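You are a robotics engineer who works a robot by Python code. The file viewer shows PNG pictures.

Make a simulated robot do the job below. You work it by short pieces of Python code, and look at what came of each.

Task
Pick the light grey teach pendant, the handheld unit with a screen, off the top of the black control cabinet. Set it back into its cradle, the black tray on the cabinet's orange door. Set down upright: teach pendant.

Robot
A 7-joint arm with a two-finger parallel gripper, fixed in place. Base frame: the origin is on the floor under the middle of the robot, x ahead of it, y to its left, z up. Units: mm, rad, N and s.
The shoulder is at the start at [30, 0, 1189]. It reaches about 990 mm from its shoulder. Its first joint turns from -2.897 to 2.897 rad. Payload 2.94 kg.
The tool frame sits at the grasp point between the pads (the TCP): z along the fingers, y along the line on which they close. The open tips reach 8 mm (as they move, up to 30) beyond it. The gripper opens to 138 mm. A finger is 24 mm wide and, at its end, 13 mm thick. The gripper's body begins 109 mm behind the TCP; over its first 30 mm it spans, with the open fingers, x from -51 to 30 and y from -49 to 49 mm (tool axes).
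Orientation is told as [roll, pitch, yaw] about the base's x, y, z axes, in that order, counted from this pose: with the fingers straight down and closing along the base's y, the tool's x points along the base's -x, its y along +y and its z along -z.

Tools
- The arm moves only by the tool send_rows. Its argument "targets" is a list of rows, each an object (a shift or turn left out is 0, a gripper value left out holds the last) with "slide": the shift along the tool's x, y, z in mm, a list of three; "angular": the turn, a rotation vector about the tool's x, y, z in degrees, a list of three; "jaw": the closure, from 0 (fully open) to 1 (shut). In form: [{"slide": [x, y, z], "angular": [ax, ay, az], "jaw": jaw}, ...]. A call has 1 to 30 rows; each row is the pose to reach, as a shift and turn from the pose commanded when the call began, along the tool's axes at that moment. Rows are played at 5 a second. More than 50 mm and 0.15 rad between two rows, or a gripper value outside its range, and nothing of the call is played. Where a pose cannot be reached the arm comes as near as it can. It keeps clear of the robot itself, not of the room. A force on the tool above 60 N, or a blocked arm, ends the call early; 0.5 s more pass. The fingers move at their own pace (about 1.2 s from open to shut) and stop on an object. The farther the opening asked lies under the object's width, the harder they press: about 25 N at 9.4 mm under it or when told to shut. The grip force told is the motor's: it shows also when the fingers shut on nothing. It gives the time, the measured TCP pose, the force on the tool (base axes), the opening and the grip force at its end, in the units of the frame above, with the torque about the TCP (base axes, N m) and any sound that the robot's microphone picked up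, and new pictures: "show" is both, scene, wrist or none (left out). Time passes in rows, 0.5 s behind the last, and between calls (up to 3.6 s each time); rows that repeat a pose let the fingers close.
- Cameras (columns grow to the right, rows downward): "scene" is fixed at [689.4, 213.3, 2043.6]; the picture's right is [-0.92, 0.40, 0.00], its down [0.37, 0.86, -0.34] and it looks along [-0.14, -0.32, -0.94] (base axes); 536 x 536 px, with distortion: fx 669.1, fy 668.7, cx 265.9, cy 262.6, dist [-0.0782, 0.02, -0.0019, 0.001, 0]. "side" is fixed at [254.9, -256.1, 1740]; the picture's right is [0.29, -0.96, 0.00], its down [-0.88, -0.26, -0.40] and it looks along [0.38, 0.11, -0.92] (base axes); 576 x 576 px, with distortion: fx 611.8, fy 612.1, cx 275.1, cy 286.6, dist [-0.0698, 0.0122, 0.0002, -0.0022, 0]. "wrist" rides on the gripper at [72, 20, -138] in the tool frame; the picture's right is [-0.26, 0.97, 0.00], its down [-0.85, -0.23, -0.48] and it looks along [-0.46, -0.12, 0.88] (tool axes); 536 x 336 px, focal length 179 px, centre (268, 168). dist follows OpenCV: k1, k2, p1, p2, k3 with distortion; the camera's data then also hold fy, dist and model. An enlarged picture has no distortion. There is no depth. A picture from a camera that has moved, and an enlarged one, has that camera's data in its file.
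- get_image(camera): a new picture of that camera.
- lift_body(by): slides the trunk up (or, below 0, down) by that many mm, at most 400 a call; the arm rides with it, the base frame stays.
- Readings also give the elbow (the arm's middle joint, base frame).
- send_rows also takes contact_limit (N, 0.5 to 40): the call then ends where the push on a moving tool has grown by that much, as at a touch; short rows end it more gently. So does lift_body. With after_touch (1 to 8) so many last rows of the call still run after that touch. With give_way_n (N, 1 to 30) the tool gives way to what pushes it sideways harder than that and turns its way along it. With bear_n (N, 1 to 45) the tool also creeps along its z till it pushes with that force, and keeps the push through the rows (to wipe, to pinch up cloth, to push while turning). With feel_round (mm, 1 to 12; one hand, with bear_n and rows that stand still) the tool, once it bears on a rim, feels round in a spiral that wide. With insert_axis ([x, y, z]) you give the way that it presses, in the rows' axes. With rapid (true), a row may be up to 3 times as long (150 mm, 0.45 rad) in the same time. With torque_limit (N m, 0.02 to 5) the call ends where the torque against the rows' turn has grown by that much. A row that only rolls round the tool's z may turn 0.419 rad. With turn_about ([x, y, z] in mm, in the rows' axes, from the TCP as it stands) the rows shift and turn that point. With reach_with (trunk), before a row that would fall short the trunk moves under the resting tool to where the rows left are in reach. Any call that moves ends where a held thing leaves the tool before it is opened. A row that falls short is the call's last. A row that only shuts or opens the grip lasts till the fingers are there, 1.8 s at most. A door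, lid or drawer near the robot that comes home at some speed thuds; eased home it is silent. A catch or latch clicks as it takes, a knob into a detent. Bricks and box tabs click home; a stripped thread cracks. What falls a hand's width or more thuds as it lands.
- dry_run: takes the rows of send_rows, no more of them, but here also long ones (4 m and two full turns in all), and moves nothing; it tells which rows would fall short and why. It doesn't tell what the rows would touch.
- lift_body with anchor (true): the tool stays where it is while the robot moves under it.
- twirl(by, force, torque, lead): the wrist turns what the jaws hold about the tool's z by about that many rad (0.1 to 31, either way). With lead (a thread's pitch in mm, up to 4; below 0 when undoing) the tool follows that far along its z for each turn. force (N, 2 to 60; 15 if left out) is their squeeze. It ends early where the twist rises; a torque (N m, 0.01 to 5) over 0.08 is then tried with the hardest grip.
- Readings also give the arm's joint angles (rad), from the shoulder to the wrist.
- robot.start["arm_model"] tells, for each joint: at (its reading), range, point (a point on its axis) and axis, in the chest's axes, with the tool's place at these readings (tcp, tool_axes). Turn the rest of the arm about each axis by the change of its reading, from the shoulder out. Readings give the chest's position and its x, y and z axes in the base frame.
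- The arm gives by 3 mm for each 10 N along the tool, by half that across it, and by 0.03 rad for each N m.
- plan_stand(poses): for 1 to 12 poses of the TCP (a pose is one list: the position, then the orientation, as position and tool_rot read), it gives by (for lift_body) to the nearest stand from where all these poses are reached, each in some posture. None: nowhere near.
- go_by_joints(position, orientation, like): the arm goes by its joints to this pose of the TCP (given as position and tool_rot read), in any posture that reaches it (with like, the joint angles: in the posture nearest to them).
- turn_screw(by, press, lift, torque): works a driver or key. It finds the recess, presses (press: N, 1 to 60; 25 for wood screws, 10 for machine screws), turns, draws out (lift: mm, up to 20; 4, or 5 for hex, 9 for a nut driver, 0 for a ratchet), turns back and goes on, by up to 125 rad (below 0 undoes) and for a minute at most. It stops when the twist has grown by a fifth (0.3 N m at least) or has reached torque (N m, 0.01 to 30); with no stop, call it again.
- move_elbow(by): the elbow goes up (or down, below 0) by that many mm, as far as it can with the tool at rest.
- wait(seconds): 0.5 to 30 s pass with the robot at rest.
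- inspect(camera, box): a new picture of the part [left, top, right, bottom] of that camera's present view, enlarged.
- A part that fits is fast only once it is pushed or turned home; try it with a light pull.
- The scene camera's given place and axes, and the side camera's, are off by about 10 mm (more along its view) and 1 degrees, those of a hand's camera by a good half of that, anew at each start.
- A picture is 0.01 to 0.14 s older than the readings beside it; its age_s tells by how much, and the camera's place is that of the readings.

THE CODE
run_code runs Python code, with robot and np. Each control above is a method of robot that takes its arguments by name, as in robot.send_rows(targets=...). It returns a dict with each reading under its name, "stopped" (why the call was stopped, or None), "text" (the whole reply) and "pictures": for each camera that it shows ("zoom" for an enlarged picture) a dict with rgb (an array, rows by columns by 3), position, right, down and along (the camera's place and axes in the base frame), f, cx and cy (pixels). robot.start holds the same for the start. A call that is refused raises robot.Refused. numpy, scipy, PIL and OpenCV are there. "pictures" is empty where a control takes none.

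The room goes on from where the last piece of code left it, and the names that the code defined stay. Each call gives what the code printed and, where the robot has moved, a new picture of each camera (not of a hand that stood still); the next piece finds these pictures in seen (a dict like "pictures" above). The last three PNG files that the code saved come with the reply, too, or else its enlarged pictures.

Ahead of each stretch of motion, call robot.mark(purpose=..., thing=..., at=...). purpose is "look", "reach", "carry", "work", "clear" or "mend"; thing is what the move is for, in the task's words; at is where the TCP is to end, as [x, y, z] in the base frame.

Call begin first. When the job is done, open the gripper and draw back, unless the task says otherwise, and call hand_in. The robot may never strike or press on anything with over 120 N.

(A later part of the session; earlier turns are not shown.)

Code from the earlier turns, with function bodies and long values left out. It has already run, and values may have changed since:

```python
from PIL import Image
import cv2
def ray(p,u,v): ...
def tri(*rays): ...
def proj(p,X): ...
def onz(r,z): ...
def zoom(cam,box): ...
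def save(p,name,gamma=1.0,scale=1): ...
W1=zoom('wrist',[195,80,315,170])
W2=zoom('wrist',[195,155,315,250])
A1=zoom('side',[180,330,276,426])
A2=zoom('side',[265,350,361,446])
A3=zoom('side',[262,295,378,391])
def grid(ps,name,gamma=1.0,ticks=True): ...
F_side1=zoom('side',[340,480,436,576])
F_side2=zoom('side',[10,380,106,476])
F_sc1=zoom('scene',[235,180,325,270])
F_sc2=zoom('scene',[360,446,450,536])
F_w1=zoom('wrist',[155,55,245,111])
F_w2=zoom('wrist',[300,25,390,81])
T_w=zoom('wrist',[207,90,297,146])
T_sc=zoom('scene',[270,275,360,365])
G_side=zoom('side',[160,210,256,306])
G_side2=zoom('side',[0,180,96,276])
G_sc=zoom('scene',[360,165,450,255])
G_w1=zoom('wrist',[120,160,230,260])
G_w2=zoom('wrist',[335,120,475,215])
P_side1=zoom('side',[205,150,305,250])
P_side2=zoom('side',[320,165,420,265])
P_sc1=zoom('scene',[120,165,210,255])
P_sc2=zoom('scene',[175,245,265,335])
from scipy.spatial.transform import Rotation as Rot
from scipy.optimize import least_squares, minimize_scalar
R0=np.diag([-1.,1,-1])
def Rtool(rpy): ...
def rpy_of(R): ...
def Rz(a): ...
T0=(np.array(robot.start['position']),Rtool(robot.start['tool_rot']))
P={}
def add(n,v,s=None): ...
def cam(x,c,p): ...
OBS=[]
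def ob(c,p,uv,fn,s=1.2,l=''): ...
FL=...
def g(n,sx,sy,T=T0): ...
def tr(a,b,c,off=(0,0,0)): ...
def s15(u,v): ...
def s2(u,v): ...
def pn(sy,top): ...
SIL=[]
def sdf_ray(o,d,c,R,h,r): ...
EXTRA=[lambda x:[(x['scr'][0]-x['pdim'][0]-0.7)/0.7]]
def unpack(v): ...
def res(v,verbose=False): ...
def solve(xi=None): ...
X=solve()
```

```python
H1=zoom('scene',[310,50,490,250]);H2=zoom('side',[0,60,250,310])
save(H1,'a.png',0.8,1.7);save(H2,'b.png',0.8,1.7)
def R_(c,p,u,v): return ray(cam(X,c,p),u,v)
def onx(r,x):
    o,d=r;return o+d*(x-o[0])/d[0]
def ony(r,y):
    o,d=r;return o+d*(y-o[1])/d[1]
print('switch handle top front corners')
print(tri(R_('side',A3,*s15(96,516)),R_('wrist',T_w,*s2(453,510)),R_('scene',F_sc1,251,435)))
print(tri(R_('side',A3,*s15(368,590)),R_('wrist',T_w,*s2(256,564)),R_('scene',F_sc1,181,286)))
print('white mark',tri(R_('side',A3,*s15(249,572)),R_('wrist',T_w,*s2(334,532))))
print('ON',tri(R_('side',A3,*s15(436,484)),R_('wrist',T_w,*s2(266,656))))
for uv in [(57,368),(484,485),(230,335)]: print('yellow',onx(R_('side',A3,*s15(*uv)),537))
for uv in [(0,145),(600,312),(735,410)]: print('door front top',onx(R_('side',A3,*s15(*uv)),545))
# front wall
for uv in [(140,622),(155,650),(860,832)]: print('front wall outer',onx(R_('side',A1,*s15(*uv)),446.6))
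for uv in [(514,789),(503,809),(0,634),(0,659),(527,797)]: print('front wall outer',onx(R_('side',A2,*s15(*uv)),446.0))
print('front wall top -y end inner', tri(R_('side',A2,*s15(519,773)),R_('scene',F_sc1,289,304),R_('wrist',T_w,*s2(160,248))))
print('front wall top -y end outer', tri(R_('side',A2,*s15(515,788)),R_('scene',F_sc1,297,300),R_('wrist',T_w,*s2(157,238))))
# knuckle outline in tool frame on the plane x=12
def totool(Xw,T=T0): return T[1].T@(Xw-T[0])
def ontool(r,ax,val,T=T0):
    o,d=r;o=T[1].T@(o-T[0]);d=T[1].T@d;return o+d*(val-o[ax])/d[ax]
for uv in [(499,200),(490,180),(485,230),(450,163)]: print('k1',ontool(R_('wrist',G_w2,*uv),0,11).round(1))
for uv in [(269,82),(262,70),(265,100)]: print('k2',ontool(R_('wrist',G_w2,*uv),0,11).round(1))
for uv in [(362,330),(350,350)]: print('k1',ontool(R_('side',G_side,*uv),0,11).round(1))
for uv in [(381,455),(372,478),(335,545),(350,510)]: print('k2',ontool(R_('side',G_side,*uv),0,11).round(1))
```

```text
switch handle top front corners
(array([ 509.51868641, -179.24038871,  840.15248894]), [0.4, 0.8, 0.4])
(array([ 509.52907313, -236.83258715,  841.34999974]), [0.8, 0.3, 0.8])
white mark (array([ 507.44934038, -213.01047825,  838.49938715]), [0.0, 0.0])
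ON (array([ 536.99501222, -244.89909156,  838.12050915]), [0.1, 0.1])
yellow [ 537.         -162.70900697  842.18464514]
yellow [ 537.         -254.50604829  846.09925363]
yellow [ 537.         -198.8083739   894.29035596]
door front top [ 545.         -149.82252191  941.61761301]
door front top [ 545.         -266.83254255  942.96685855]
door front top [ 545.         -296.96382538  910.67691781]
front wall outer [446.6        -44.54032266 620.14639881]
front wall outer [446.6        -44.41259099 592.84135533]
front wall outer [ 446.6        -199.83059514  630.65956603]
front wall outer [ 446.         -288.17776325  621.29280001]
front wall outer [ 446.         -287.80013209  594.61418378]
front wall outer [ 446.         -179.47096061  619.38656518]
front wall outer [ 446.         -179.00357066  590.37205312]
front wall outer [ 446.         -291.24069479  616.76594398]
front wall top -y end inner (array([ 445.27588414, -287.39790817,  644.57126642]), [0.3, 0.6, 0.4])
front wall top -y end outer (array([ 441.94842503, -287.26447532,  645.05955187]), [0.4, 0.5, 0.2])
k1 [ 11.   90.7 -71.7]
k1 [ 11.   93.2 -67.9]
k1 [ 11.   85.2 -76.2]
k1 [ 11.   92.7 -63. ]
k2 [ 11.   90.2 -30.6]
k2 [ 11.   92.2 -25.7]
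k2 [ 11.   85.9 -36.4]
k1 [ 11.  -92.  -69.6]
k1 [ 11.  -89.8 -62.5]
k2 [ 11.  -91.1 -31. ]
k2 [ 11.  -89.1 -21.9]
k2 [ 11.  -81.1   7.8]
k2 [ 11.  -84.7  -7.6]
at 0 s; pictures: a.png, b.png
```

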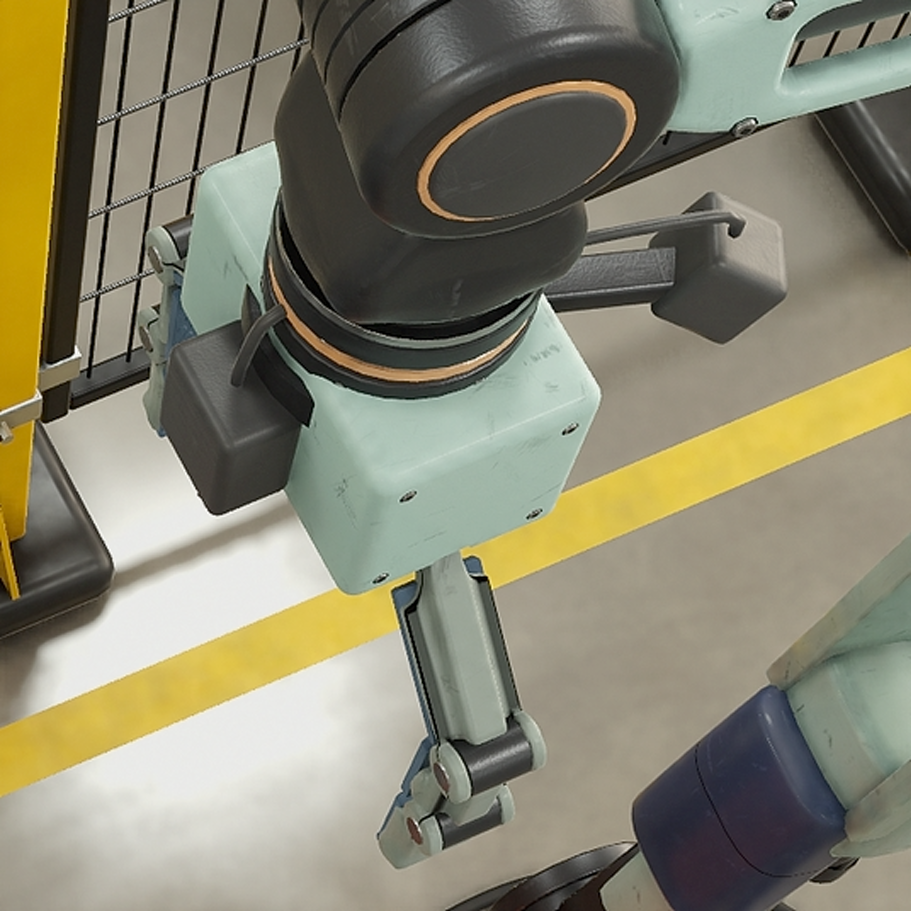

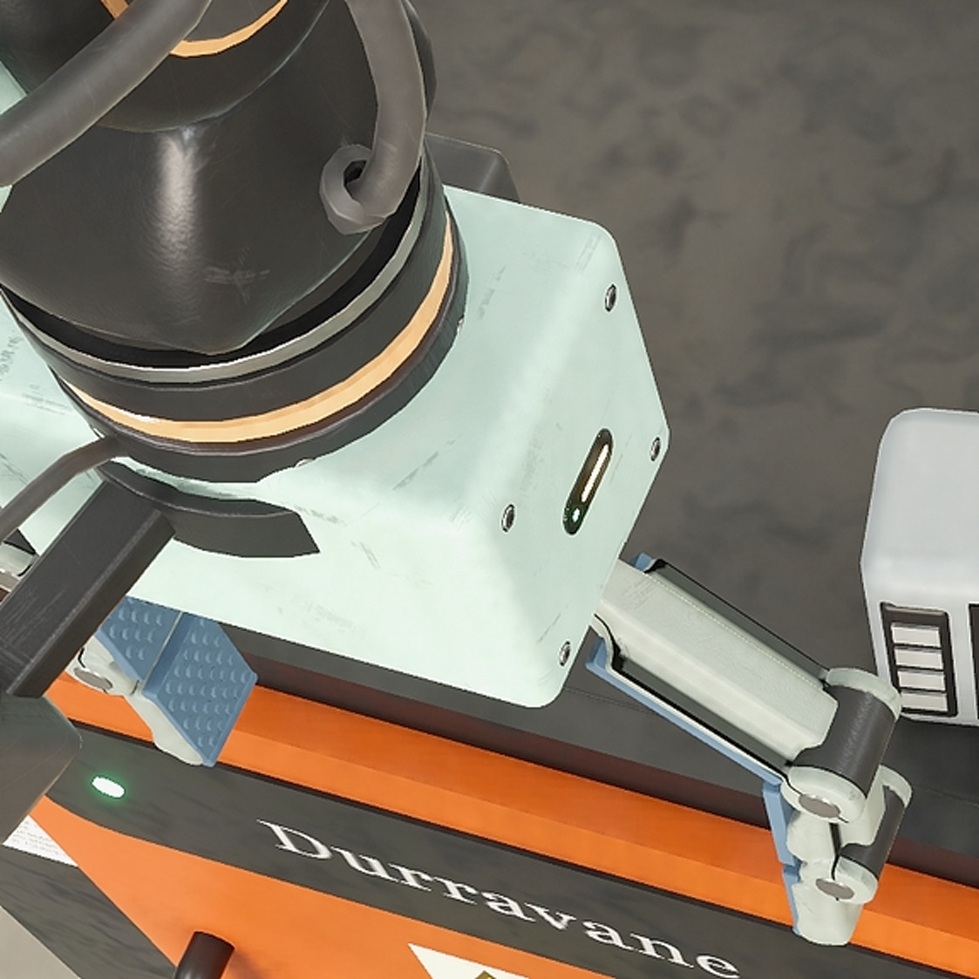

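```python
from scipy.spatial.transform import Slerp
from scipy.interpolate import CubicSpline
def Rx(a): return Rot.from_euler('x',a).as_matrix()
def Ry(a): return Rot.from_euler('y',a).as_matrix()
lean=np.radians(16)
R_pt=Rx(-lean)@Rz(np.pi/2)@R0      # tool in pendant frame
Rp0=Rz(X['pyaw'][0]);Rg=Rp0@R_pt
print(Rg.round(3))
t_pt=np.array([0,0,X['pdim'][2]-17.0]); t_pt[1]=12*np.tan(lean)
pg=X['pen']+Rp0@t_pt
ppre=pg-Rg[:,2]*75
CMD=[T0[0].copy(),T0[1].copy()]
def rows_for(poses,base=None):
    p0,Rb=base or CMD;rows=[]
    for p,R,j in poses:
        r={'slide':[float(a) for a in Rb.T@(p-p0)],'angular':[float(a) for a in np.degrees(Rot.from_matrix(Rb.T@R).as_rotvec())]}
        if j is not None:r['jaw']=float(j)
        rows.append(r)
    return rows
def steps(poses):
    L=[(CMD[0],CMD[1],None)]+list(poses)
    return [(round(float(np.linalg.norm(b[0]-a[0])),1),round(float(Rot.from_matrix(a[1].T@b[1]).magnitude()),3)) for a,b in zip(L,L[1:])]
def go(poses,**kw):
    r=robot.send_rows(targets=rows_for(poses),**kw)
    if r['stopped'] is None: CMD[0],CMD[1]=poses[-1][0].copy(),poses[-1][1].copy()
    else: CMD[0],CMD[1]=np.array(r['position']),Rtool(r['tool_rot'])
    print(r['text']);return r
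def slerp(Ra,Rb,s): return Ra@Rot.from_rotvec(s*Rot.from_matrix(Ra.T@Rb).as_rotvec()).as_matrix()
def trap(n,ra=3,rd=3):
    v=np.array([min(1,(i+1)/(ra+1),(n-i)/(rd+1)) for i in range(n)]);return np.cumsum(v)/v.sum()
def bez(pts,s):
    pts=[np.array(p,float) for p in pts]
    while len(pts)>1: pts=[a*(1-s)+b*s for a,b in zip(pts,pts[1:])]
    return pts[0]
S=trap(16)
ctrl=[CMD[0],CMD[0]+np.array([100,-30,-20]),ppre-Rg[:,2]*70+np.array([-20,0,0]),ppre]
reach=[(bez(ctrl,s),slerp(CMD[1],Rg,s),0.18*s) for s in S]
print(pg,ppre,steps(reach))
print(robot.dry_run(targets=rows_for(reach+[(pg,Rg,None)]))['text'])
tilt=np.radians(8);Rpl=Ry(-tilt)@R_pt
test=[(ppre,Rg,None),(pg,Rg,None),(pg+[0,0,50],Rg,None),(np.array([425,-165,1100.]),Rpl,None),(np.array([425,-165,800.]),Rpl,None),(np.array([476,-165,720.]),Rpl,None)]
print(robot.dry_run(targets=rows_for(test))['text'])
print(robot.plan_stand(poses=[[float(a) for a in np.r_[p,rpy_of(R)]] for p,R,_ in test])['text'])
```

```text
[[ 0.178 -0.983  0.051]
 [-0.945 -0.186 -0.271]
 [ 0.276 -0.    -0.961]]
[ 665.07227353 -178.14349717 1057.27414543] [ 661.23445476 -157.83005638 1129.36877263] [(6.2, 0.034), (12.4, 0.068), (18.8, 0.102), (25.3, 0.137), (25.4, 0.137), (25.3, 0.137), (25.0, 0.137), (24.4, 0.137), (23.7, 0.137), (22.8, 0.137), (21.7, 0.137), (20.5, 0.137), (19.3, 0.137), (13.7, 0.102), (8.8, 0.068), (4.3, 0.034)]
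every row is in reach
every row is in reach
by: 0.0
at 0 s; pictures: scene, wrist, side
```

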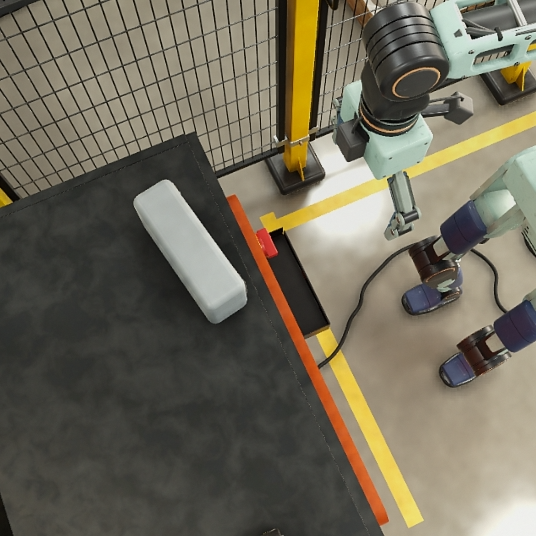

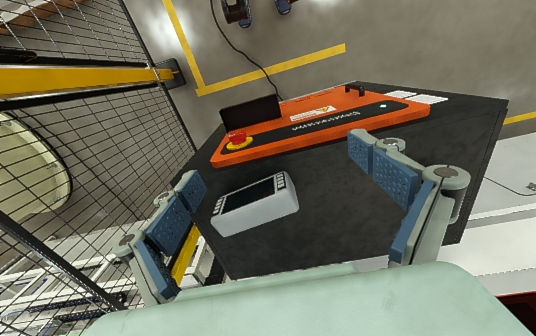

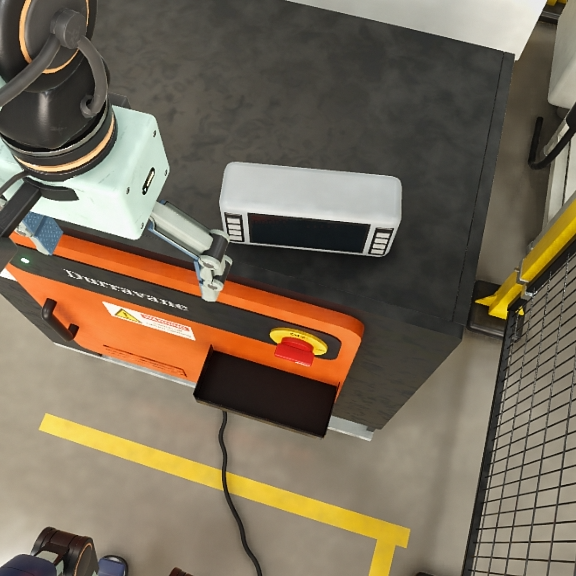

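```python
robot.mark(purpose='reach',thing='teach pendant',at=[float(a) for a in pg])
r1=go(reach,show='wrist')
T1=(np.array(r1['position']),Rtool(r1['tool_rot']))
print(CMD[0],rpy_of(CMD[1]))
def rbox_pts(h,r,n=9):
    pts=[]
    for th in np.linspace(0,np.pi/2,n):
        for ph in np.linspace(0,np.pi/2,n):
            d=np.array([np.cos(th)*np.cos(ph),np.cos(th)*np.sin(ph),np.sin(th)])
            for sx in(-1,1):
                for sy in(-1,1):
                    for sz in(-1,1): pts.append((h-r+r*d)*[sx,sy,sz])
    return np.array(pts)
def overlay(c,p,name,pen=None,scale=2,gamma=0.8):
    q=cam(X,c,p);im=(255*(p['rgb']/255.)**gamma).astype(np.uint8)
    im=cv2.resize(im,None,fx=scale,fy=scale,interpolation=cv2.INTER_CUBIC)
    def px(W): return np.array([(proj(q,w)+.5)*scale-.5 for w in W])
    if pen is not None:
        W=pen[0]+rbox_pts(X['pdim'],X['prad'][0])@pen[1].T
        cv2.polylines(im,[cv2.convexHull(px(W).round().astype(np.int32))],True,(255,0,0),1,cv2.LINE_AA)
    for zc,col in((0,(0,255,255)),(1,(0,255,0))):
        W=[tr(a,b,zc,(0,-1.5*b,0))(X) for a,b in((0,1),(1,1),(1,-1),(0,-1))]
        cv2.polylines(im,[px(W).round().astype(np.int32)],True,col,1,cv2.LINE_AA)
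    Image.fromarray(im).save(name)
Wp=robot.get_image(camera='wrist')['pictures']['wrist']
overlay('wrist',Wp,'a.png',(X['pen'],Rp0))
```

```text
t: 3.7
position: [662.2, -159.4, 1129.4]
tool_rot: [0.007, 0.276, 1.762]
wrist_force: [0.6, -0.3, 0.2]
moment: [0.0, -0.01, 0.01]
opening: 114.5
grip_force: 0.1
joint angles: [0.253, 0.777, 0.234, 0.993, -0.445, 1.332, -1.758]
elbow: [300.3, -59.0, 1422.5]
joints allow a turn about the tool's z of: [5.236, -1.396]
trunk travel left (down, up): [-409.0, 45.0]
chest position: [0.0, -0.3, 1189.2]
chest axes: [[1.0, 0.0, 0.0001], [0.0, 1.0, 0.0], [-0.0001, 0.0, 1.0]]
[ 661.23445476 -157.83005638 1129.36877263] [-1.11022302e-16  2.79252680e-01  1.75752537e+00]
at 4 s; pictures: scene, wrist, side, a.png
```

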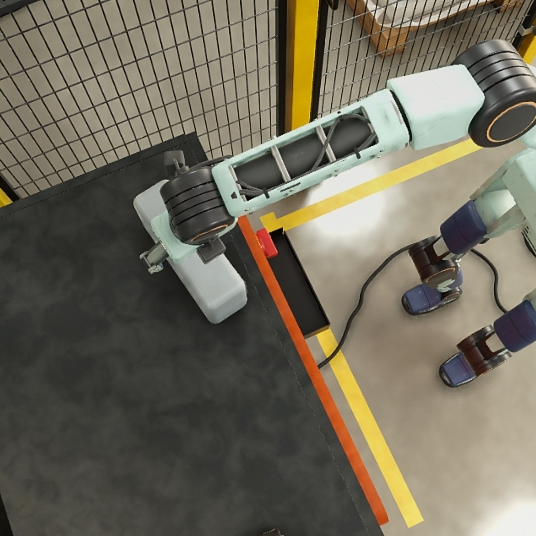

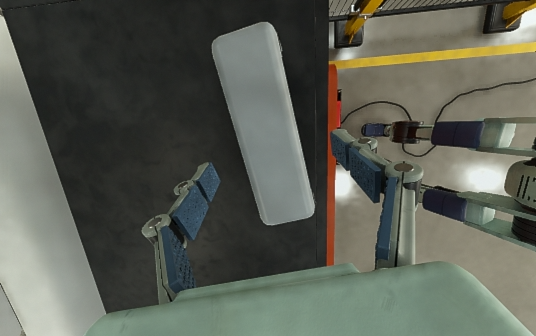

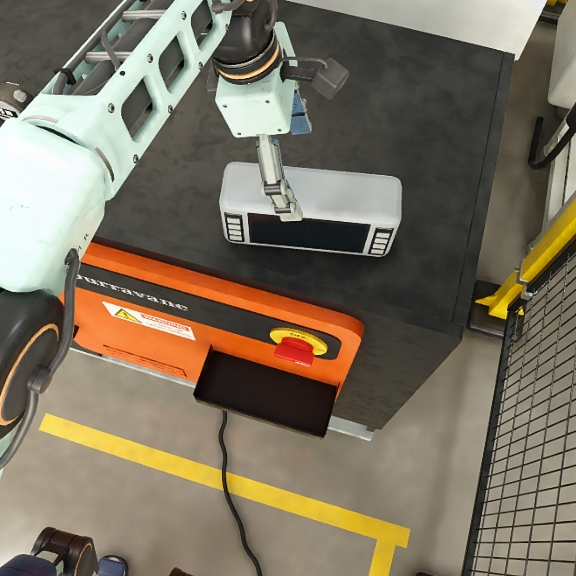

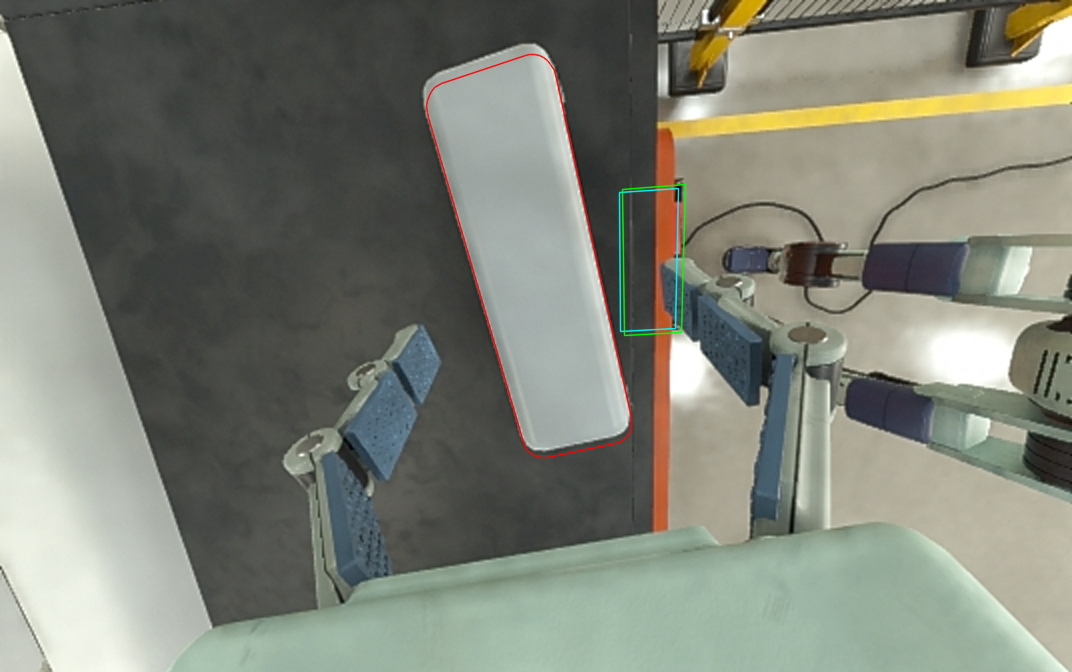

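```python
B_w1=zoom('wrist',[195,10,305,79]);B_w2=zoom('wrist',[230,170,340,239])
B_w3=zoom('wrist',[310,50,400,106])
B_side=zoom('side',[235,140,331,236]);B_side2=zoom('side',[255,70,351,166]);B_sc=zoom('scene',[115,210,205,300])
grid([B_w1,B_w2],'a.png');grid([B_w3,B_sc],'b.png');grid([B_side,B_side2],'c.png')
print({k:v for k,v in B_w1.items() if k!='rgb'})
print(T1[1].T@(B_w1['position']-T1[0]),T0[1].T@(W1['position']-T0[0]))
for k in('right','down','along'):print(T1[1].T@B_w1[k],T0[1].T@W1[k])
```

```text
{'position': array([ 649.3, -194.8, 1282.3]), 'right': array([-0.9957,  0.0641, -0.0668]), 'down': array([0.0476, 0.9732, 0.225 ]), 'along': array([ 0.0794,  0.2208, -0.972 ]), 'f': 871.6, 'cx': 355.7, 'cy': 769.4, 'age_s': 0.02}
[  72.74743275   20.36004502 -138.17112432] [  70.47512418   17.94459232 -138.28404998]
[-0.26081578  0.9653804   0.00231481] [-0.25957435  0.96573214  0.00224325]
[-0.84928513 -0.22835383 -0.4760024 ] [-0.84967758 -0.22732818 -0.47567007]
[-0.4589327  -0.1260728   0.87939037] [-0.45873666 -0.12544595  0.879722  ]
at 4 s; pictures: a.png, b.png, c.png
```

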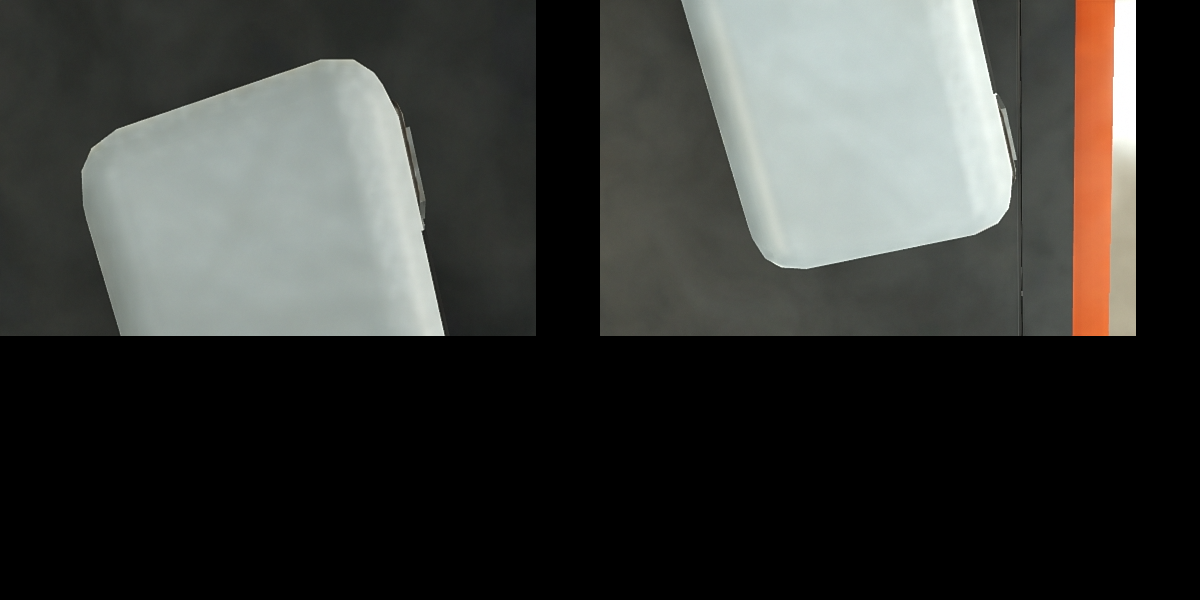

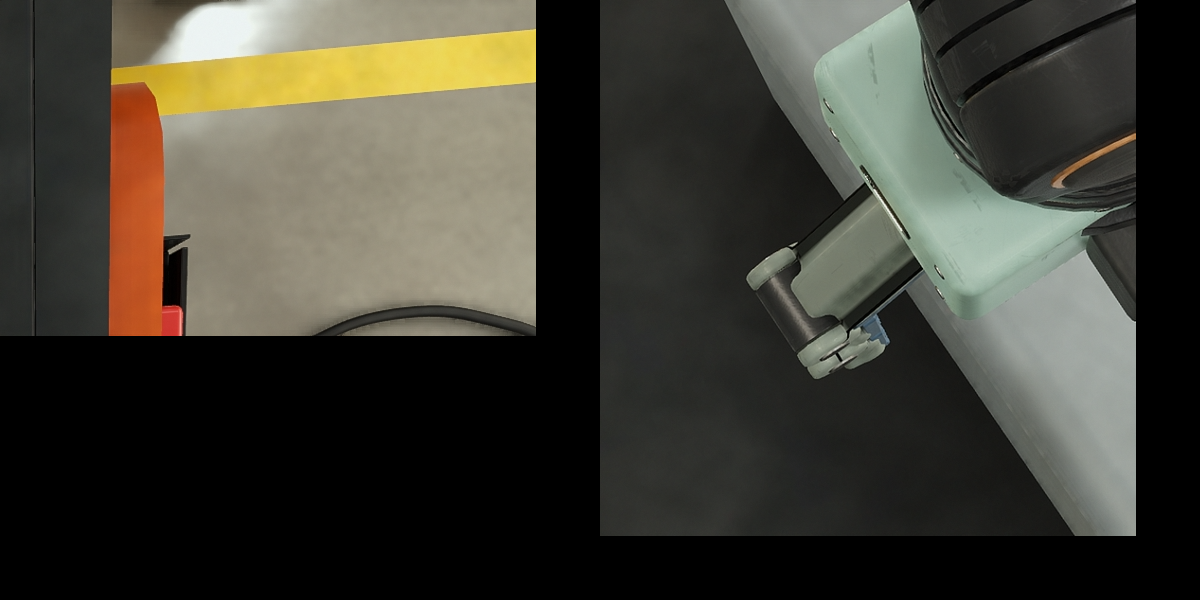

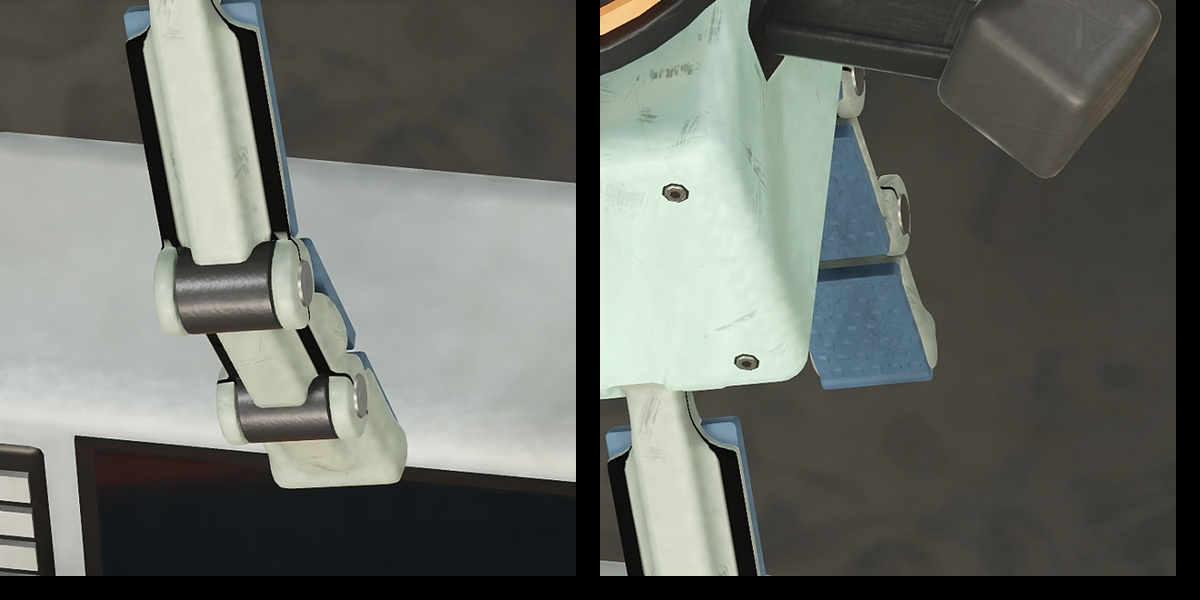

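```python
Cn_t=np.array([72.,20,-138.2]);Cn_R=Rot.from_matrix(T1[1].T@np.array([B_w1['right'],B_w1['down'],B_w1['along']]).T).as_matrix()
POSES={}
def addpose(k,T,wp):
    Rc=Rot.from_matrix(np.array([wp['right'],wp['down'],wp['along']]).T).as_matrix()@Cn_R.T
    pc=wp['position']-Rc@Cn_t
    print('pose',k,T[0],pc.round(1))
    POSES[k]=((T[0]+pc)/2,Rc,np.array(wp['position']))
    add('T%d_t'%k,[0,0,0],np.ones(3)*1.2);add('T%d_r'%k,[0,0,0],np.ones(3)*0.003)
def TT(x,k): return POSES[k][0]+x['T%d_t'%k],Rot.from_rotvec(x['T%d_r'%k]).as_matrix()@POSES[k][1]
addpose(0,T0,W1);addpose(1,T1,B_w1)
def cam(x,c,p):
    Rm=np.array([p['right'],p['down'],p['along']]).T;pos=np.array(p['position'])
    if c=='wrist':
        for k,v in POSES.items():
            if np.linalg.norm(v[2]-pos)<4 and 'T%d_t'%k in x:
                t,R=TT(x,k);Rm=R@Cn_R;pos=t+R@Cn_t;break
    Rn=Rm@Rot.from_rotvec(x[c+'_r']).as_matrix()
    q=dict(p); q['position']=pos+Rm@x[c+'_t']; q['right'],q['down'],q['along']=Rn.T
    return q
def g(n,sx,sy,k=0):
    def f(x):
        t,R=TT(x,k);v=x[n].copy()
        if k: v=v+np.r_[0,x['fing%d'%k]]
        return t+R@(v*[sx,sy,1])
    return f
OBS[:]=[o for o in OBS if o[5] not in('pin1','pin2','tip')]
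ob('wrist',G_w1,(105,268),g('pin1',1,-1),2.5,'pin1');ob('wrist',G_w2,(412,183),g('pin1',1,1),2.5,'pin1')
ob('side',G_side,(290,333),g('pin1',1,-1),3,'pin1');ob('scene',G_sc,(224,329),g('pin1',-1,1),3,'pin1')
ob('wrist',G_w1,(230,121),g('pin2',1,-1),2.5,'pin2');ob('wrist',G_w2,(216,76),g('pin2',1,1),2.5,'pin2')
ob('side',G_side,(314,462),g('pin2',1,-1),3,'pin2');ob('side',G_side2,(131,317),g('pin2',1,1),3,'pin2');ob('scene',G_sc,(189,399),g('pin2',-1,1),3,'pin2')
for c,p,uv,sx,sy in [('wrist',G_w1,(341,34),1,-1),('wrist',G_w1,(377,99),-1,-1),('wrist',G_w2,(65,42),1,1),('wrist',G_w2,(69,131),-1,1),('side',G_side2,(311,448),1,1),('side',G_side2,(379,312),-1,1)]:
    ob(c,p,uv,g('tip',sx,sy),4,'tip')
add('fing1',[-11.6,9],np.array([0.7,5]))
ob('side',B_side,(308,283),g('pin1',1,1,1),2.5,'pin1');ob('side',B_side,(362,394),g('pin2',1,1,1),2.5,'pin2');ob('side',B_side2,(305,214),g('pin2',1,-1,1),2.5,'pin2')
ob('side',B_side2,(332,378),g('tip',1,-1,1),4,'tip');ob('side',B_side2,(222,387),g('tip',-1,-1,1),4,'tip')
ob('wrist',B_w3,(190.5,236),tr(1,-1,1),1.2,'tRF')
for p,L in [(B_w1,[(117,129),(320,60),(85,213),(121,335),(444,335),(425,245),(355,60),(82,171)]),(B_w2,[(82,1),(150,232),(207,268.5),(375,234),(373,1),(391,80),(409,208)])]:
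    for uv in L: SIL.append(('wrist',p,uv))
X=solve(X)
```

```text
pose 0 [ 428.5  -75.1 1278.1] [ 430.   -77.1 1278.2]
pose 1 [ 662.2 -159.4 1129.4] [ 662.  -160.2 1129.6]
scene_t [  1.4   4.  -16.7] [2.2 2.  4.1]
scene_r [-0.0161 -0.0125  0.0182] [0.0018 0.002  0.0027]
side_t [ 2.5  0.2 -4. ] [1.6 2.  3.4]
side_r [-0.008  -0.0003 -0.0022] [0.0024 0.002  0.0024]
wrist_t [-4.4 -0.5 -0.7] [0.5 0.9 1.9]
wrist_r [-0.0054  0.006   0.0053] [0.0024 0.0024 0.0017]
F1 [ 388.6 -599.5] [3.  2.7]
F2 [ 338.7 -599.5] [3.  2.7]
F3 [ 338.6 -569.9] [3.  2.7]
F4 [ 338.6 -519.4] [3.  2.6]
F5 [390.7 468.5] [3.4 3. ]
F6 [340.6 468.6] [3.4 3. ]
pin1 [ 13.4  83.7 -68.4] [0.5 0.5 1.8]
pin2 [ 13.4  82.5 -28.4] [0.5 0.4 1.7]
tip [11.9 69.3  7.9] [0.3 0.7 1.4]
tray [ 547.1 -170.   624.9] [1.6 1.4 2.5]
tyaw [-0.002] [0.0028]
tdim [ 98.8 122.7  35.3] [0.5 0.4 1.8]
pen [ 667.7 -183.2 1019.1] [1.1 1.1 1.7]
pyaw [0.1879] [0.0029]
pdim [ 37.  117.   55.3] [0.2 0.5 0.6]
prad [13.6] [0.7]
scr [ 37.4  78.7  45.3 -38.1] [0.6 0.4 1.1 1.3]
T0_t [ 0.5 -0.6 -0.3] [1.1 1.1 1. ]
T0_r [ 0.0001 -0.0004  0.0001] [0.0022 0.0025 0.0023]
T1_t [-0.5  0.5  0.2] [1.1 1.1 1. ]
T1_r [ 0.0002  0.0003 -0.0005] [0.0025 0.0025 0.0023]
fing1 [-11.6  10. ] [0.4 0.9]
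13.827426301182992
at 4 s; pictures: none, as the robot has not moved
```

```python
t,R=TT(X,1);print(t,rpy_of(R))
CMD[0],CMD[1]=t.copy(),R.copy()
Rp0=Rz(X['pyaw'][0]);Rg=Rp0@R_pt
t_pt=np.array([0,12*np.tan(lean),X['pdim'][2]-16.0])
pg=X['pen']+Rp0@t_pt
S=trap(6,1,3)
poses=[(CMD[0]*(1-s)+pg*s,slerp(CMD[1],Rg,s),0.18+0.1*s) for s in S]+[(pg,Rg,1.0)]
robot.mark(purpose='reach',thing='teach pendant',at=[float(a) for a in pg])
r2=go(poses);print(pg,rpy_of(Rg))
```

```text
[ 661.61037663 -159.30271371 1129.68167256] [0.0073031  0.27577578 1.76157361]
t: 6.3
position: [667.7, -179.9, 1057.5]
tool_rot: [-0.004, 0.285, 1.762]
wrist_force: [-0.4, 0.1, 0.0]
moment: [0.03, -0.15, 0.18]
opening: 74.8
grip_force: 25.4
joint angles: [0.278, 0.843, 0.213, 1.082, -0.466, 1.166, -1.731]
elbow: [313.5, -72.2, 1401.3]
joints allow a turn about the tool's z of: [5.236, -1.396]
trunk travel left (down, up): [-409.0, 45.0]
chest position: [0.0, -0.3, 1189.2]
chest axes: [[1.0, 0.0, 0.0], [0.0, 1.0, 0.0], [0.0, 0.0, 1.0]]
[ 667.09788804 -179.79361416 1058.32771354] [-1.11022302e-16  2.79252680e-01  1.75870885e+00]
at 6 s; pictures: scene, wrist, side
```

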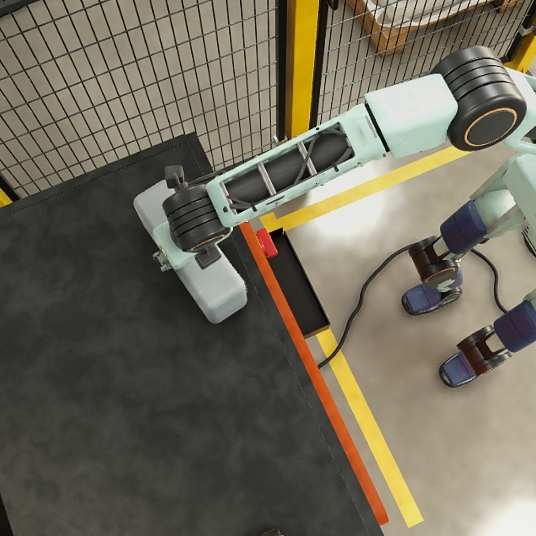

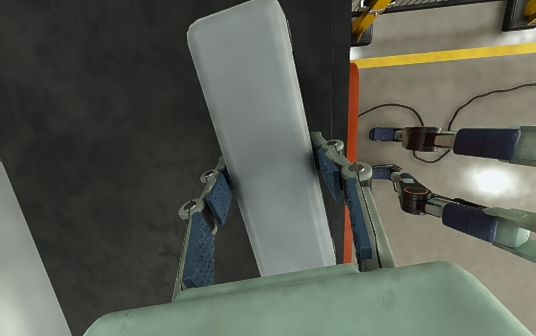

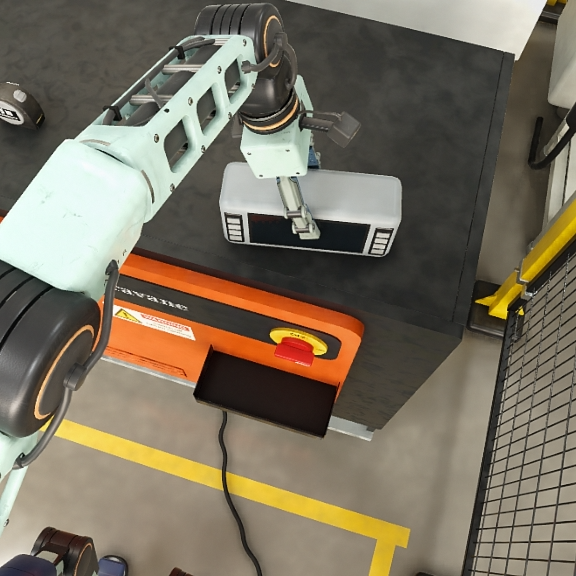

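```python
T2=(np.array(r2['position']),Rtool(r2['tool_rot']))
C_side=zoom('side',[250,160,346,256]);C_w=zoom('wrist',[160,110,400,260]);C_w2=zoom('wrist',[175,0,305,82])
Wg=seen['wrist']
C_all=zoom('side',[200,130,420,290])
grid([C_side,C_all],'a.png');grid([C_w,C_w2],'b.png',0.7)
addpose(2,T2,C_w)
overlay('side',C_all,'c.png',(X['pen'],Rp0),scale=1.5)
```

```text
pose 2 [ 667.7 -179.9 1057.5] [ 667.9 -181.4 1057.2]
at 6 s; pictures: a.png, b.png, c.png
```

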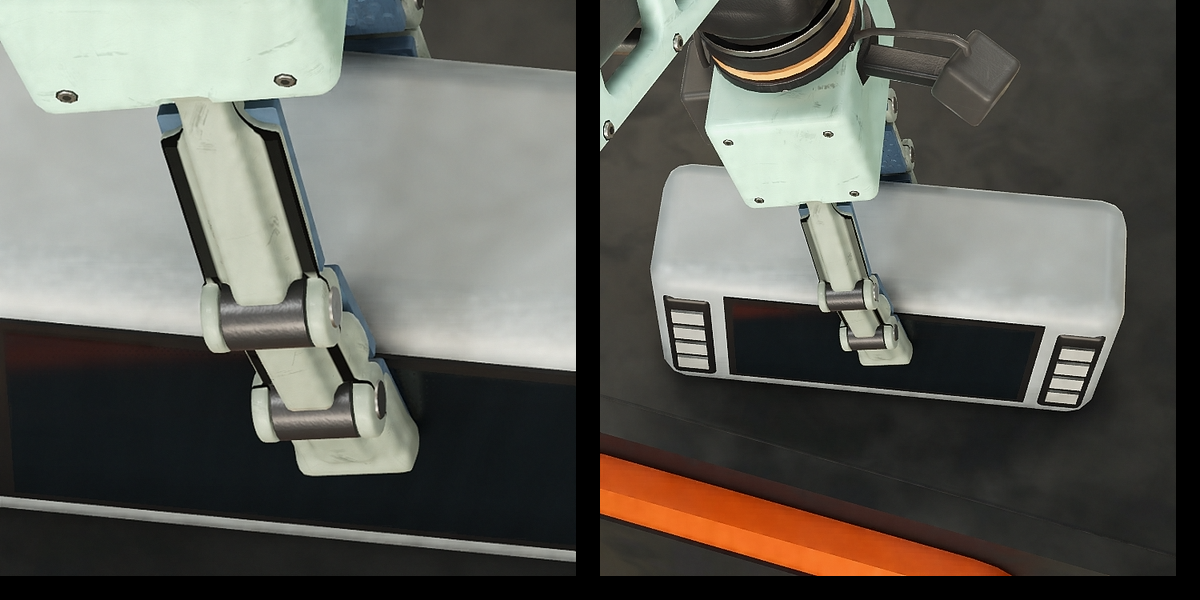

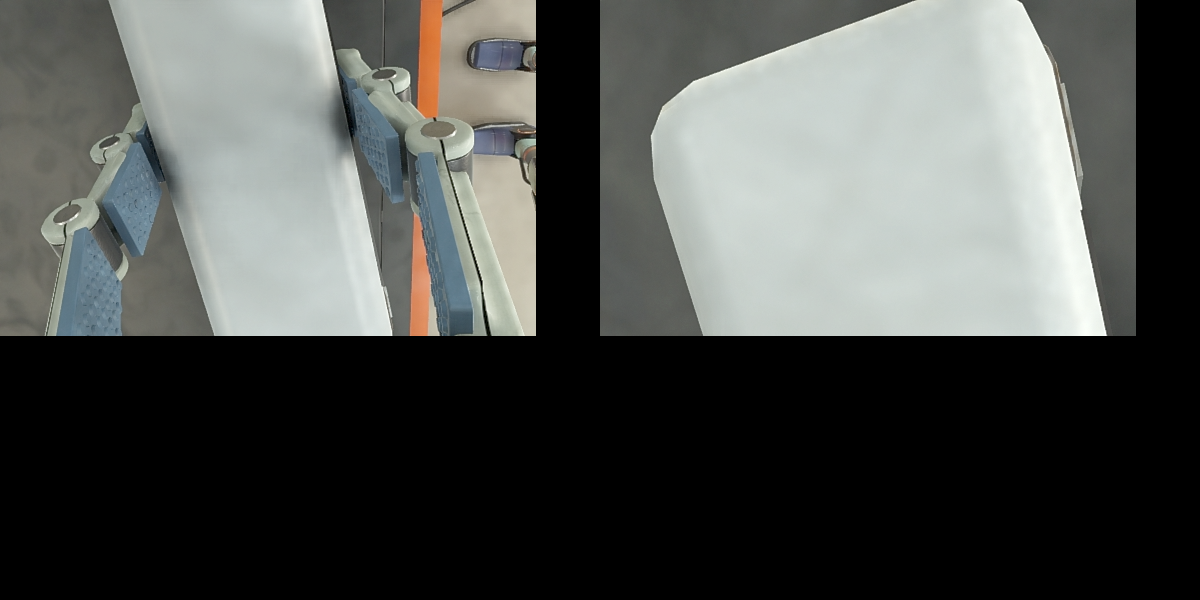

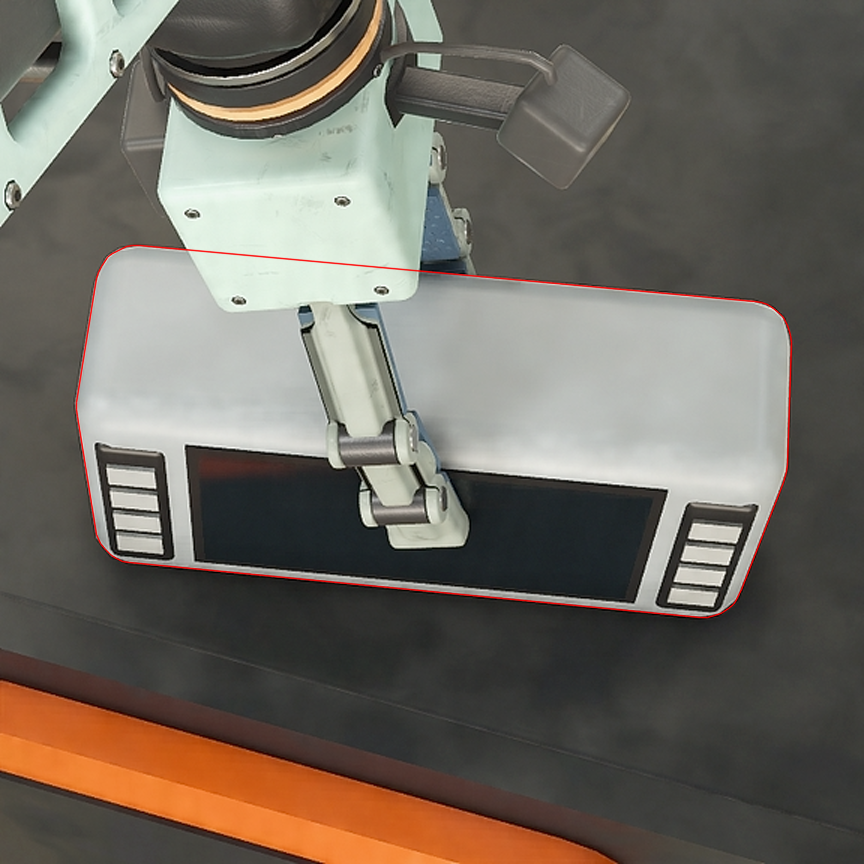

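```python
add('fing2',[-31.5,19],np.array([0.7,5]))
ob('side',C_side,(335,307),g('pin1',1,1,2),2.5,'pin1');ob('side',C_side,(381,401),g('pin2',1,1,2),2.5,'pin2')
ob('wrist',C_w,(67,214),g('pin1',1,-1,2),2,'pin1');ob('wrist',C_w,(438,130),g('pin1',1,1,2),2,'pin1')
ob('wrist',C_w,(107,142),g('pin2',1,-1,2),2,'pin2');ob('wrist',C_w,(384,74),g('pin2',1,1,2),2,'pin2')
for p,L in [(C_w2,[(94,81),(312,1),(55,182),(103,335),(507,335),(484,220)]),(C_w,[(109,1),(215,335),(378,260)])]:
    for uv in L: SIL.append(('wrist',p,uv))
X=solve(X)
t,R=TT(X,2);Rp0=Rz(X['pyaw'][0])
G_t=Rp0.T@(t-X['pen']);G_R=Rp0.T@R
print('tool in pendant',G_t,G_R.round(3))
# commanded pose that belongs to the pendant pose
Gc_t=Rp0.T@(CMD[0]-X['pen']);Gc_R=Rp0.T@CMD[1]
def hand_pts(op,dz):
    pts=[]
    for sy in(-1,1):
        for x in(-13.5,0,13.5):
            for (yc,zc,r) in((14.6,-68.4,10),(13.4,-28.4,9.6),(7,2,6.5)):
                for a in np.linspace(0,2*np.pi,16,endpoint=False): pts.append([x,sy*(op/2+yc+r*np.cos(a)),zc+dz+r*np.sin(a)])
            for s in np.linspace(0,1,6): pts.append([x,sy*((op/2+24)*(1-s)+42*s),(-68.4+dz)*(1-s)-112*s])
    for x in np.linspace(-51,30,9):
        for y in np.linspace(-52,52,9):
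            for z in np.linspace(-109,-175,7): pts.append([x,y,z])
    for x in(50,72,95):
        for y in(-2,20,42):
            for z in(-128,-150,-175): pts.append([x,y,z])
    for z in np.linspace(-180,-320,10):
        for a in np.linspace(0,2*np.pi,16,endpoint=False): pts.append([58*np.cos(a),58*np.sin(a),z])
    return np.array(pts)
xd,yc,zf=X['tray']
BOX={'cab':([xd+22,-420,0],[1200,500,964]),'door':([xd,-302,60],[xd+25,300,944]),'handle':([xd-38,-243,828],[xd,-177,850]),'plate':([xd-9,-257,793],[xd,-163,886]),'hub':([xd-20,-235,814],[xd,-185,864]),
 'front':([xd-103,yc-121,zf-4],[xd-99,yc+121,zf+20]),'sideL':([xd-99,yc+121.2,zf],[xd,yc+124.2,zf+35.5]),'sideR':([xd-99,yc-124.2,zf],[xd,yc-121.2,zf+35.5]),'floor':([xd-99,yc-121,zf-4],[xd,yc+121,zf])}
def bdist(W,b):
    lo,hi=np.array(b[0]),np.array(b[1]);q=np.maximum(lo-W,W-hi)
    return float((np.linalg.norm(np.maximum(q,0),axis=1)+np.minimum(q.max(1),0)).min())
_c=rbox_pts(X['pdim'],X['prad'][0],5)
PP=np.vstack([_c*[1,s,1] for s in np.linspace(0,1,8)]+[_c*[1,s,u] for s in np.linspace(0,1,6) for u in(0,.33,.66)])
def clear(pc,Rp,op=75):
    tt=pc+Rp@G_t;RR=Rp@G_R
    H=tt+hand_pts(op,X['fing2'][1])@RR.T;Wp_=pc+PP@Rp.T
    return {k:(round(bdist(H,b)),round(bdist(Wp_,b))) for k,b in BOX.items() if min(bdist(H,b),bdist(Wp_,b))<45}
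for td in (0,4,6,8,10):
    Rt=Rz(X['tyaw'][0])@Ry(-np.radians(td));r=X['prad'][0];h=X['pdim']
    piv=np.array([xd-99+6+r,yc,zf+r]);pc=piv-Rt@np.array([-(h[0]-r),0,-(h[2]-r)])
    print(td,pc.round(1),clear(pc,Rt),clear(pc,Rt,83)['door'])
```

```text
scene_t [  1.3   4.  -17.3] [2.1 2.  3.9]
scene_r [-0.0158 -0.0127  0.0178] [0.0018 0.0019 0.0025]
side_t [ 2.9 -0.1 -4.5] [1.6 2.  3.3]
side_r [-0.0082 -0.0003 -0.0026] [0.0022 0.0019 0.0023]
wrist_t [-4.4 -0.4 -0.9] [0.4 0.8 1.8]
wrist_r [-0.0051  0.0061  0.0052] [0.0024 0.0023 0.0016]
F1 [ 388.9 -600.3] [2.6 2.5]
F2 [ 339.  -600.2] [2.7 2.5]
F3 [ 338.9 -570.7] [2.6 2.5]
F4 [ 338.8 -520.1] [2.6 2.4]
F5 [390.6 468.1] [3.1 2.8]
F6 [340.5 468.1] [3.1 2.8]
pin1 [ 13.3  83.7 -68.5] [0.5 0.4 1.7]
pin2 [ 13.3  82.6 -28.5] [0.4 0.4 1.7]
tip [11.9 69.3  7.8] [0.3 0.7 1.4]
tray [ 547.3 -170.4  625.1] [1.3 1.2 2.4]
tyaw [-0.0016] [0.0027]
tdim [ 98.8 122.7  35.4] [0.5 0.4 1.8]
pen [ 668.  -183.5 1019.3] [0.9 0.9 1.6]
pyaw [0.1885] [0.0027]
pdim [ 37.  117.   55.3] [0.2 0.4 0.6]
prad [13.6] [0.7]
scr [ 37.4  78.8  45.3 -38.2] [0.6 0.3 1.1 1.3]
T0_t [ 0.6 -0.9 -0.1] [1. 1. 1.]
T0_r [-0.0002 -0.0006  0.0002] [0.0022 0.0025 0.0021]
T1_t [-0.2  0.1  0.4] [0.8 0.8 0.8]
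T1_r [ 0.0004  0.0004 -0.0001] [0.0024 0.0024 0.0022]
fing1 [-11.7   9.9] [0.4 0.8]
T2_t [-0.4  0.6 -0.3] [0.8 0.9 0.9]
T2_r [-0.0003 -0.0004 -0.0008] [0.0029 0.0029 0.0026]
fing2 [-31.4  19.4] [0.4 0.6]
15.459279348203449
tool in pendant [ 0.06893511  3.4705153  37.74943731] [[-0.    -1.     0.002]
 [-0.96  -0.    -0.28 ]
 [ 0.28  -0.002 -0.96 ]]
0 [ 491.3 -170.4  680.3] {'cab': (16, 41), 'door': (-6, 19), 'handle': (12, 92), 'plate': (-2, 61), 'hub': (20, 79), 'front': (42, 6), 'sideL': (116, 4), 'sideR': (109, 4), 'floor': (62, 0)} (-10, 19)
4 [ 488.3 -170.4  681.9] {'cab': (24, 41), 'door': (2, 19), 'handle': (12, 89), 'plate': (6, 61), 'hub': (20, 77), 'front': (41, 6), 'sideL': (115, 4), 'sideR': (109, 4), 'floor': (61, 0)} (-2, 19)
6 [ 486.8 -170.4  682.6] {'cab': (27, 41), 'door': (5, 19), 'handle': (12, 88), 'plate': (6, 61), 'hub': (20, 77), 'front': (40, 6), 'sideL': (115, 4), 'sideR': (109, 4), 'floor': (60, 0)} (1, 19)
8 [ 485.3 -170.4  683.2] {'cab': (30, 41), 'door': (8, 19), 'handle': (12, 87), 'plate': (10, 61), 'hub': (23, 76), 'front': (39, 6), 'sideL': (115, 4), 'sideR': (109, 4), 'floor': (60, 0)} (4, 19)
10 [ 483.7 -170.4  683.8] {'cab': (33, 42), 'door': (11, 20), 'handle': (12, 86), 'plate': (13, 61), 'hub': (27, 76), 'front': (38, 6), 'sideL': (115, 4), 'sideR': (109, 4), 'floor': (59, 0)} (7, 20)
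at 6 s; pictures: none, as the robot has not moved
```

```python
tilt=np.radians(8.5)
def seat(tl,gap=6):
    Rt=Rz(X['tyaw'][0])@Ry(-tl);r=X['prad'][0];h=X['pdim']
    piv=np.array([xd-99+gap+r,yc,zf+r]);return piv-Rt@np.array([-(h[0]-r),0,-(h[2]-r)]),Rt
pseat,Rt=seat(tilt)
def tool_of(pc,Rp,j=None): return (pc+Rp@Gc_t,Rp@Gc_R,j)
robot.mark(purpose='carry',thing='teach pendant',at=[float(a) for a in tool_of(pseat,Rt)[0]])
p0=X['pen'].copy()
lift=[p0+np.array(d) for d in([0,0,4],[0,0,13],[-1,0,26],[-4,0.5,39],[-10,1,48])]
r3=go([tool_of(p,Rp0) for p in lift],show='wrist')
w=r3['pictures']['wrist']['rgb']
Image.fromarray(cv2.resize((w//2+Wg['rgb']//2),None,fx=2,fy=2,interpolation=cv2.INTER_CUBIC)).save('a.png')
```

```text
t: 8.4
position: [656.9, -179.4, 1105.9]
tool_rot: [-0.004, 0.282, 1.761]
wrist_force: [0.4, 0.5, -11.4]
moment: [0.06, 0.01, 0.0]
opening: 74.8
grip_force: 24.6
joint angles: [0.286, 0.771, 0.223, 1.07, -0.447, 1.246, -1.761]
elbow: [296.1, -70.7, 1423.3]
joints allow a turn about the tool's z of: [5.236, -1.396]
trunk travel left (down, up): [-409.0, 45.0]
chest position: [1.1, 1.5, 1188.6]
chest axes: [[1.0, 0.0, -0.001], [0.0, 1.0, 0.0003], [0.001, -0.0003, 1.0]]
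at 8 s; pictures: scene, wrist, side, a.png
```

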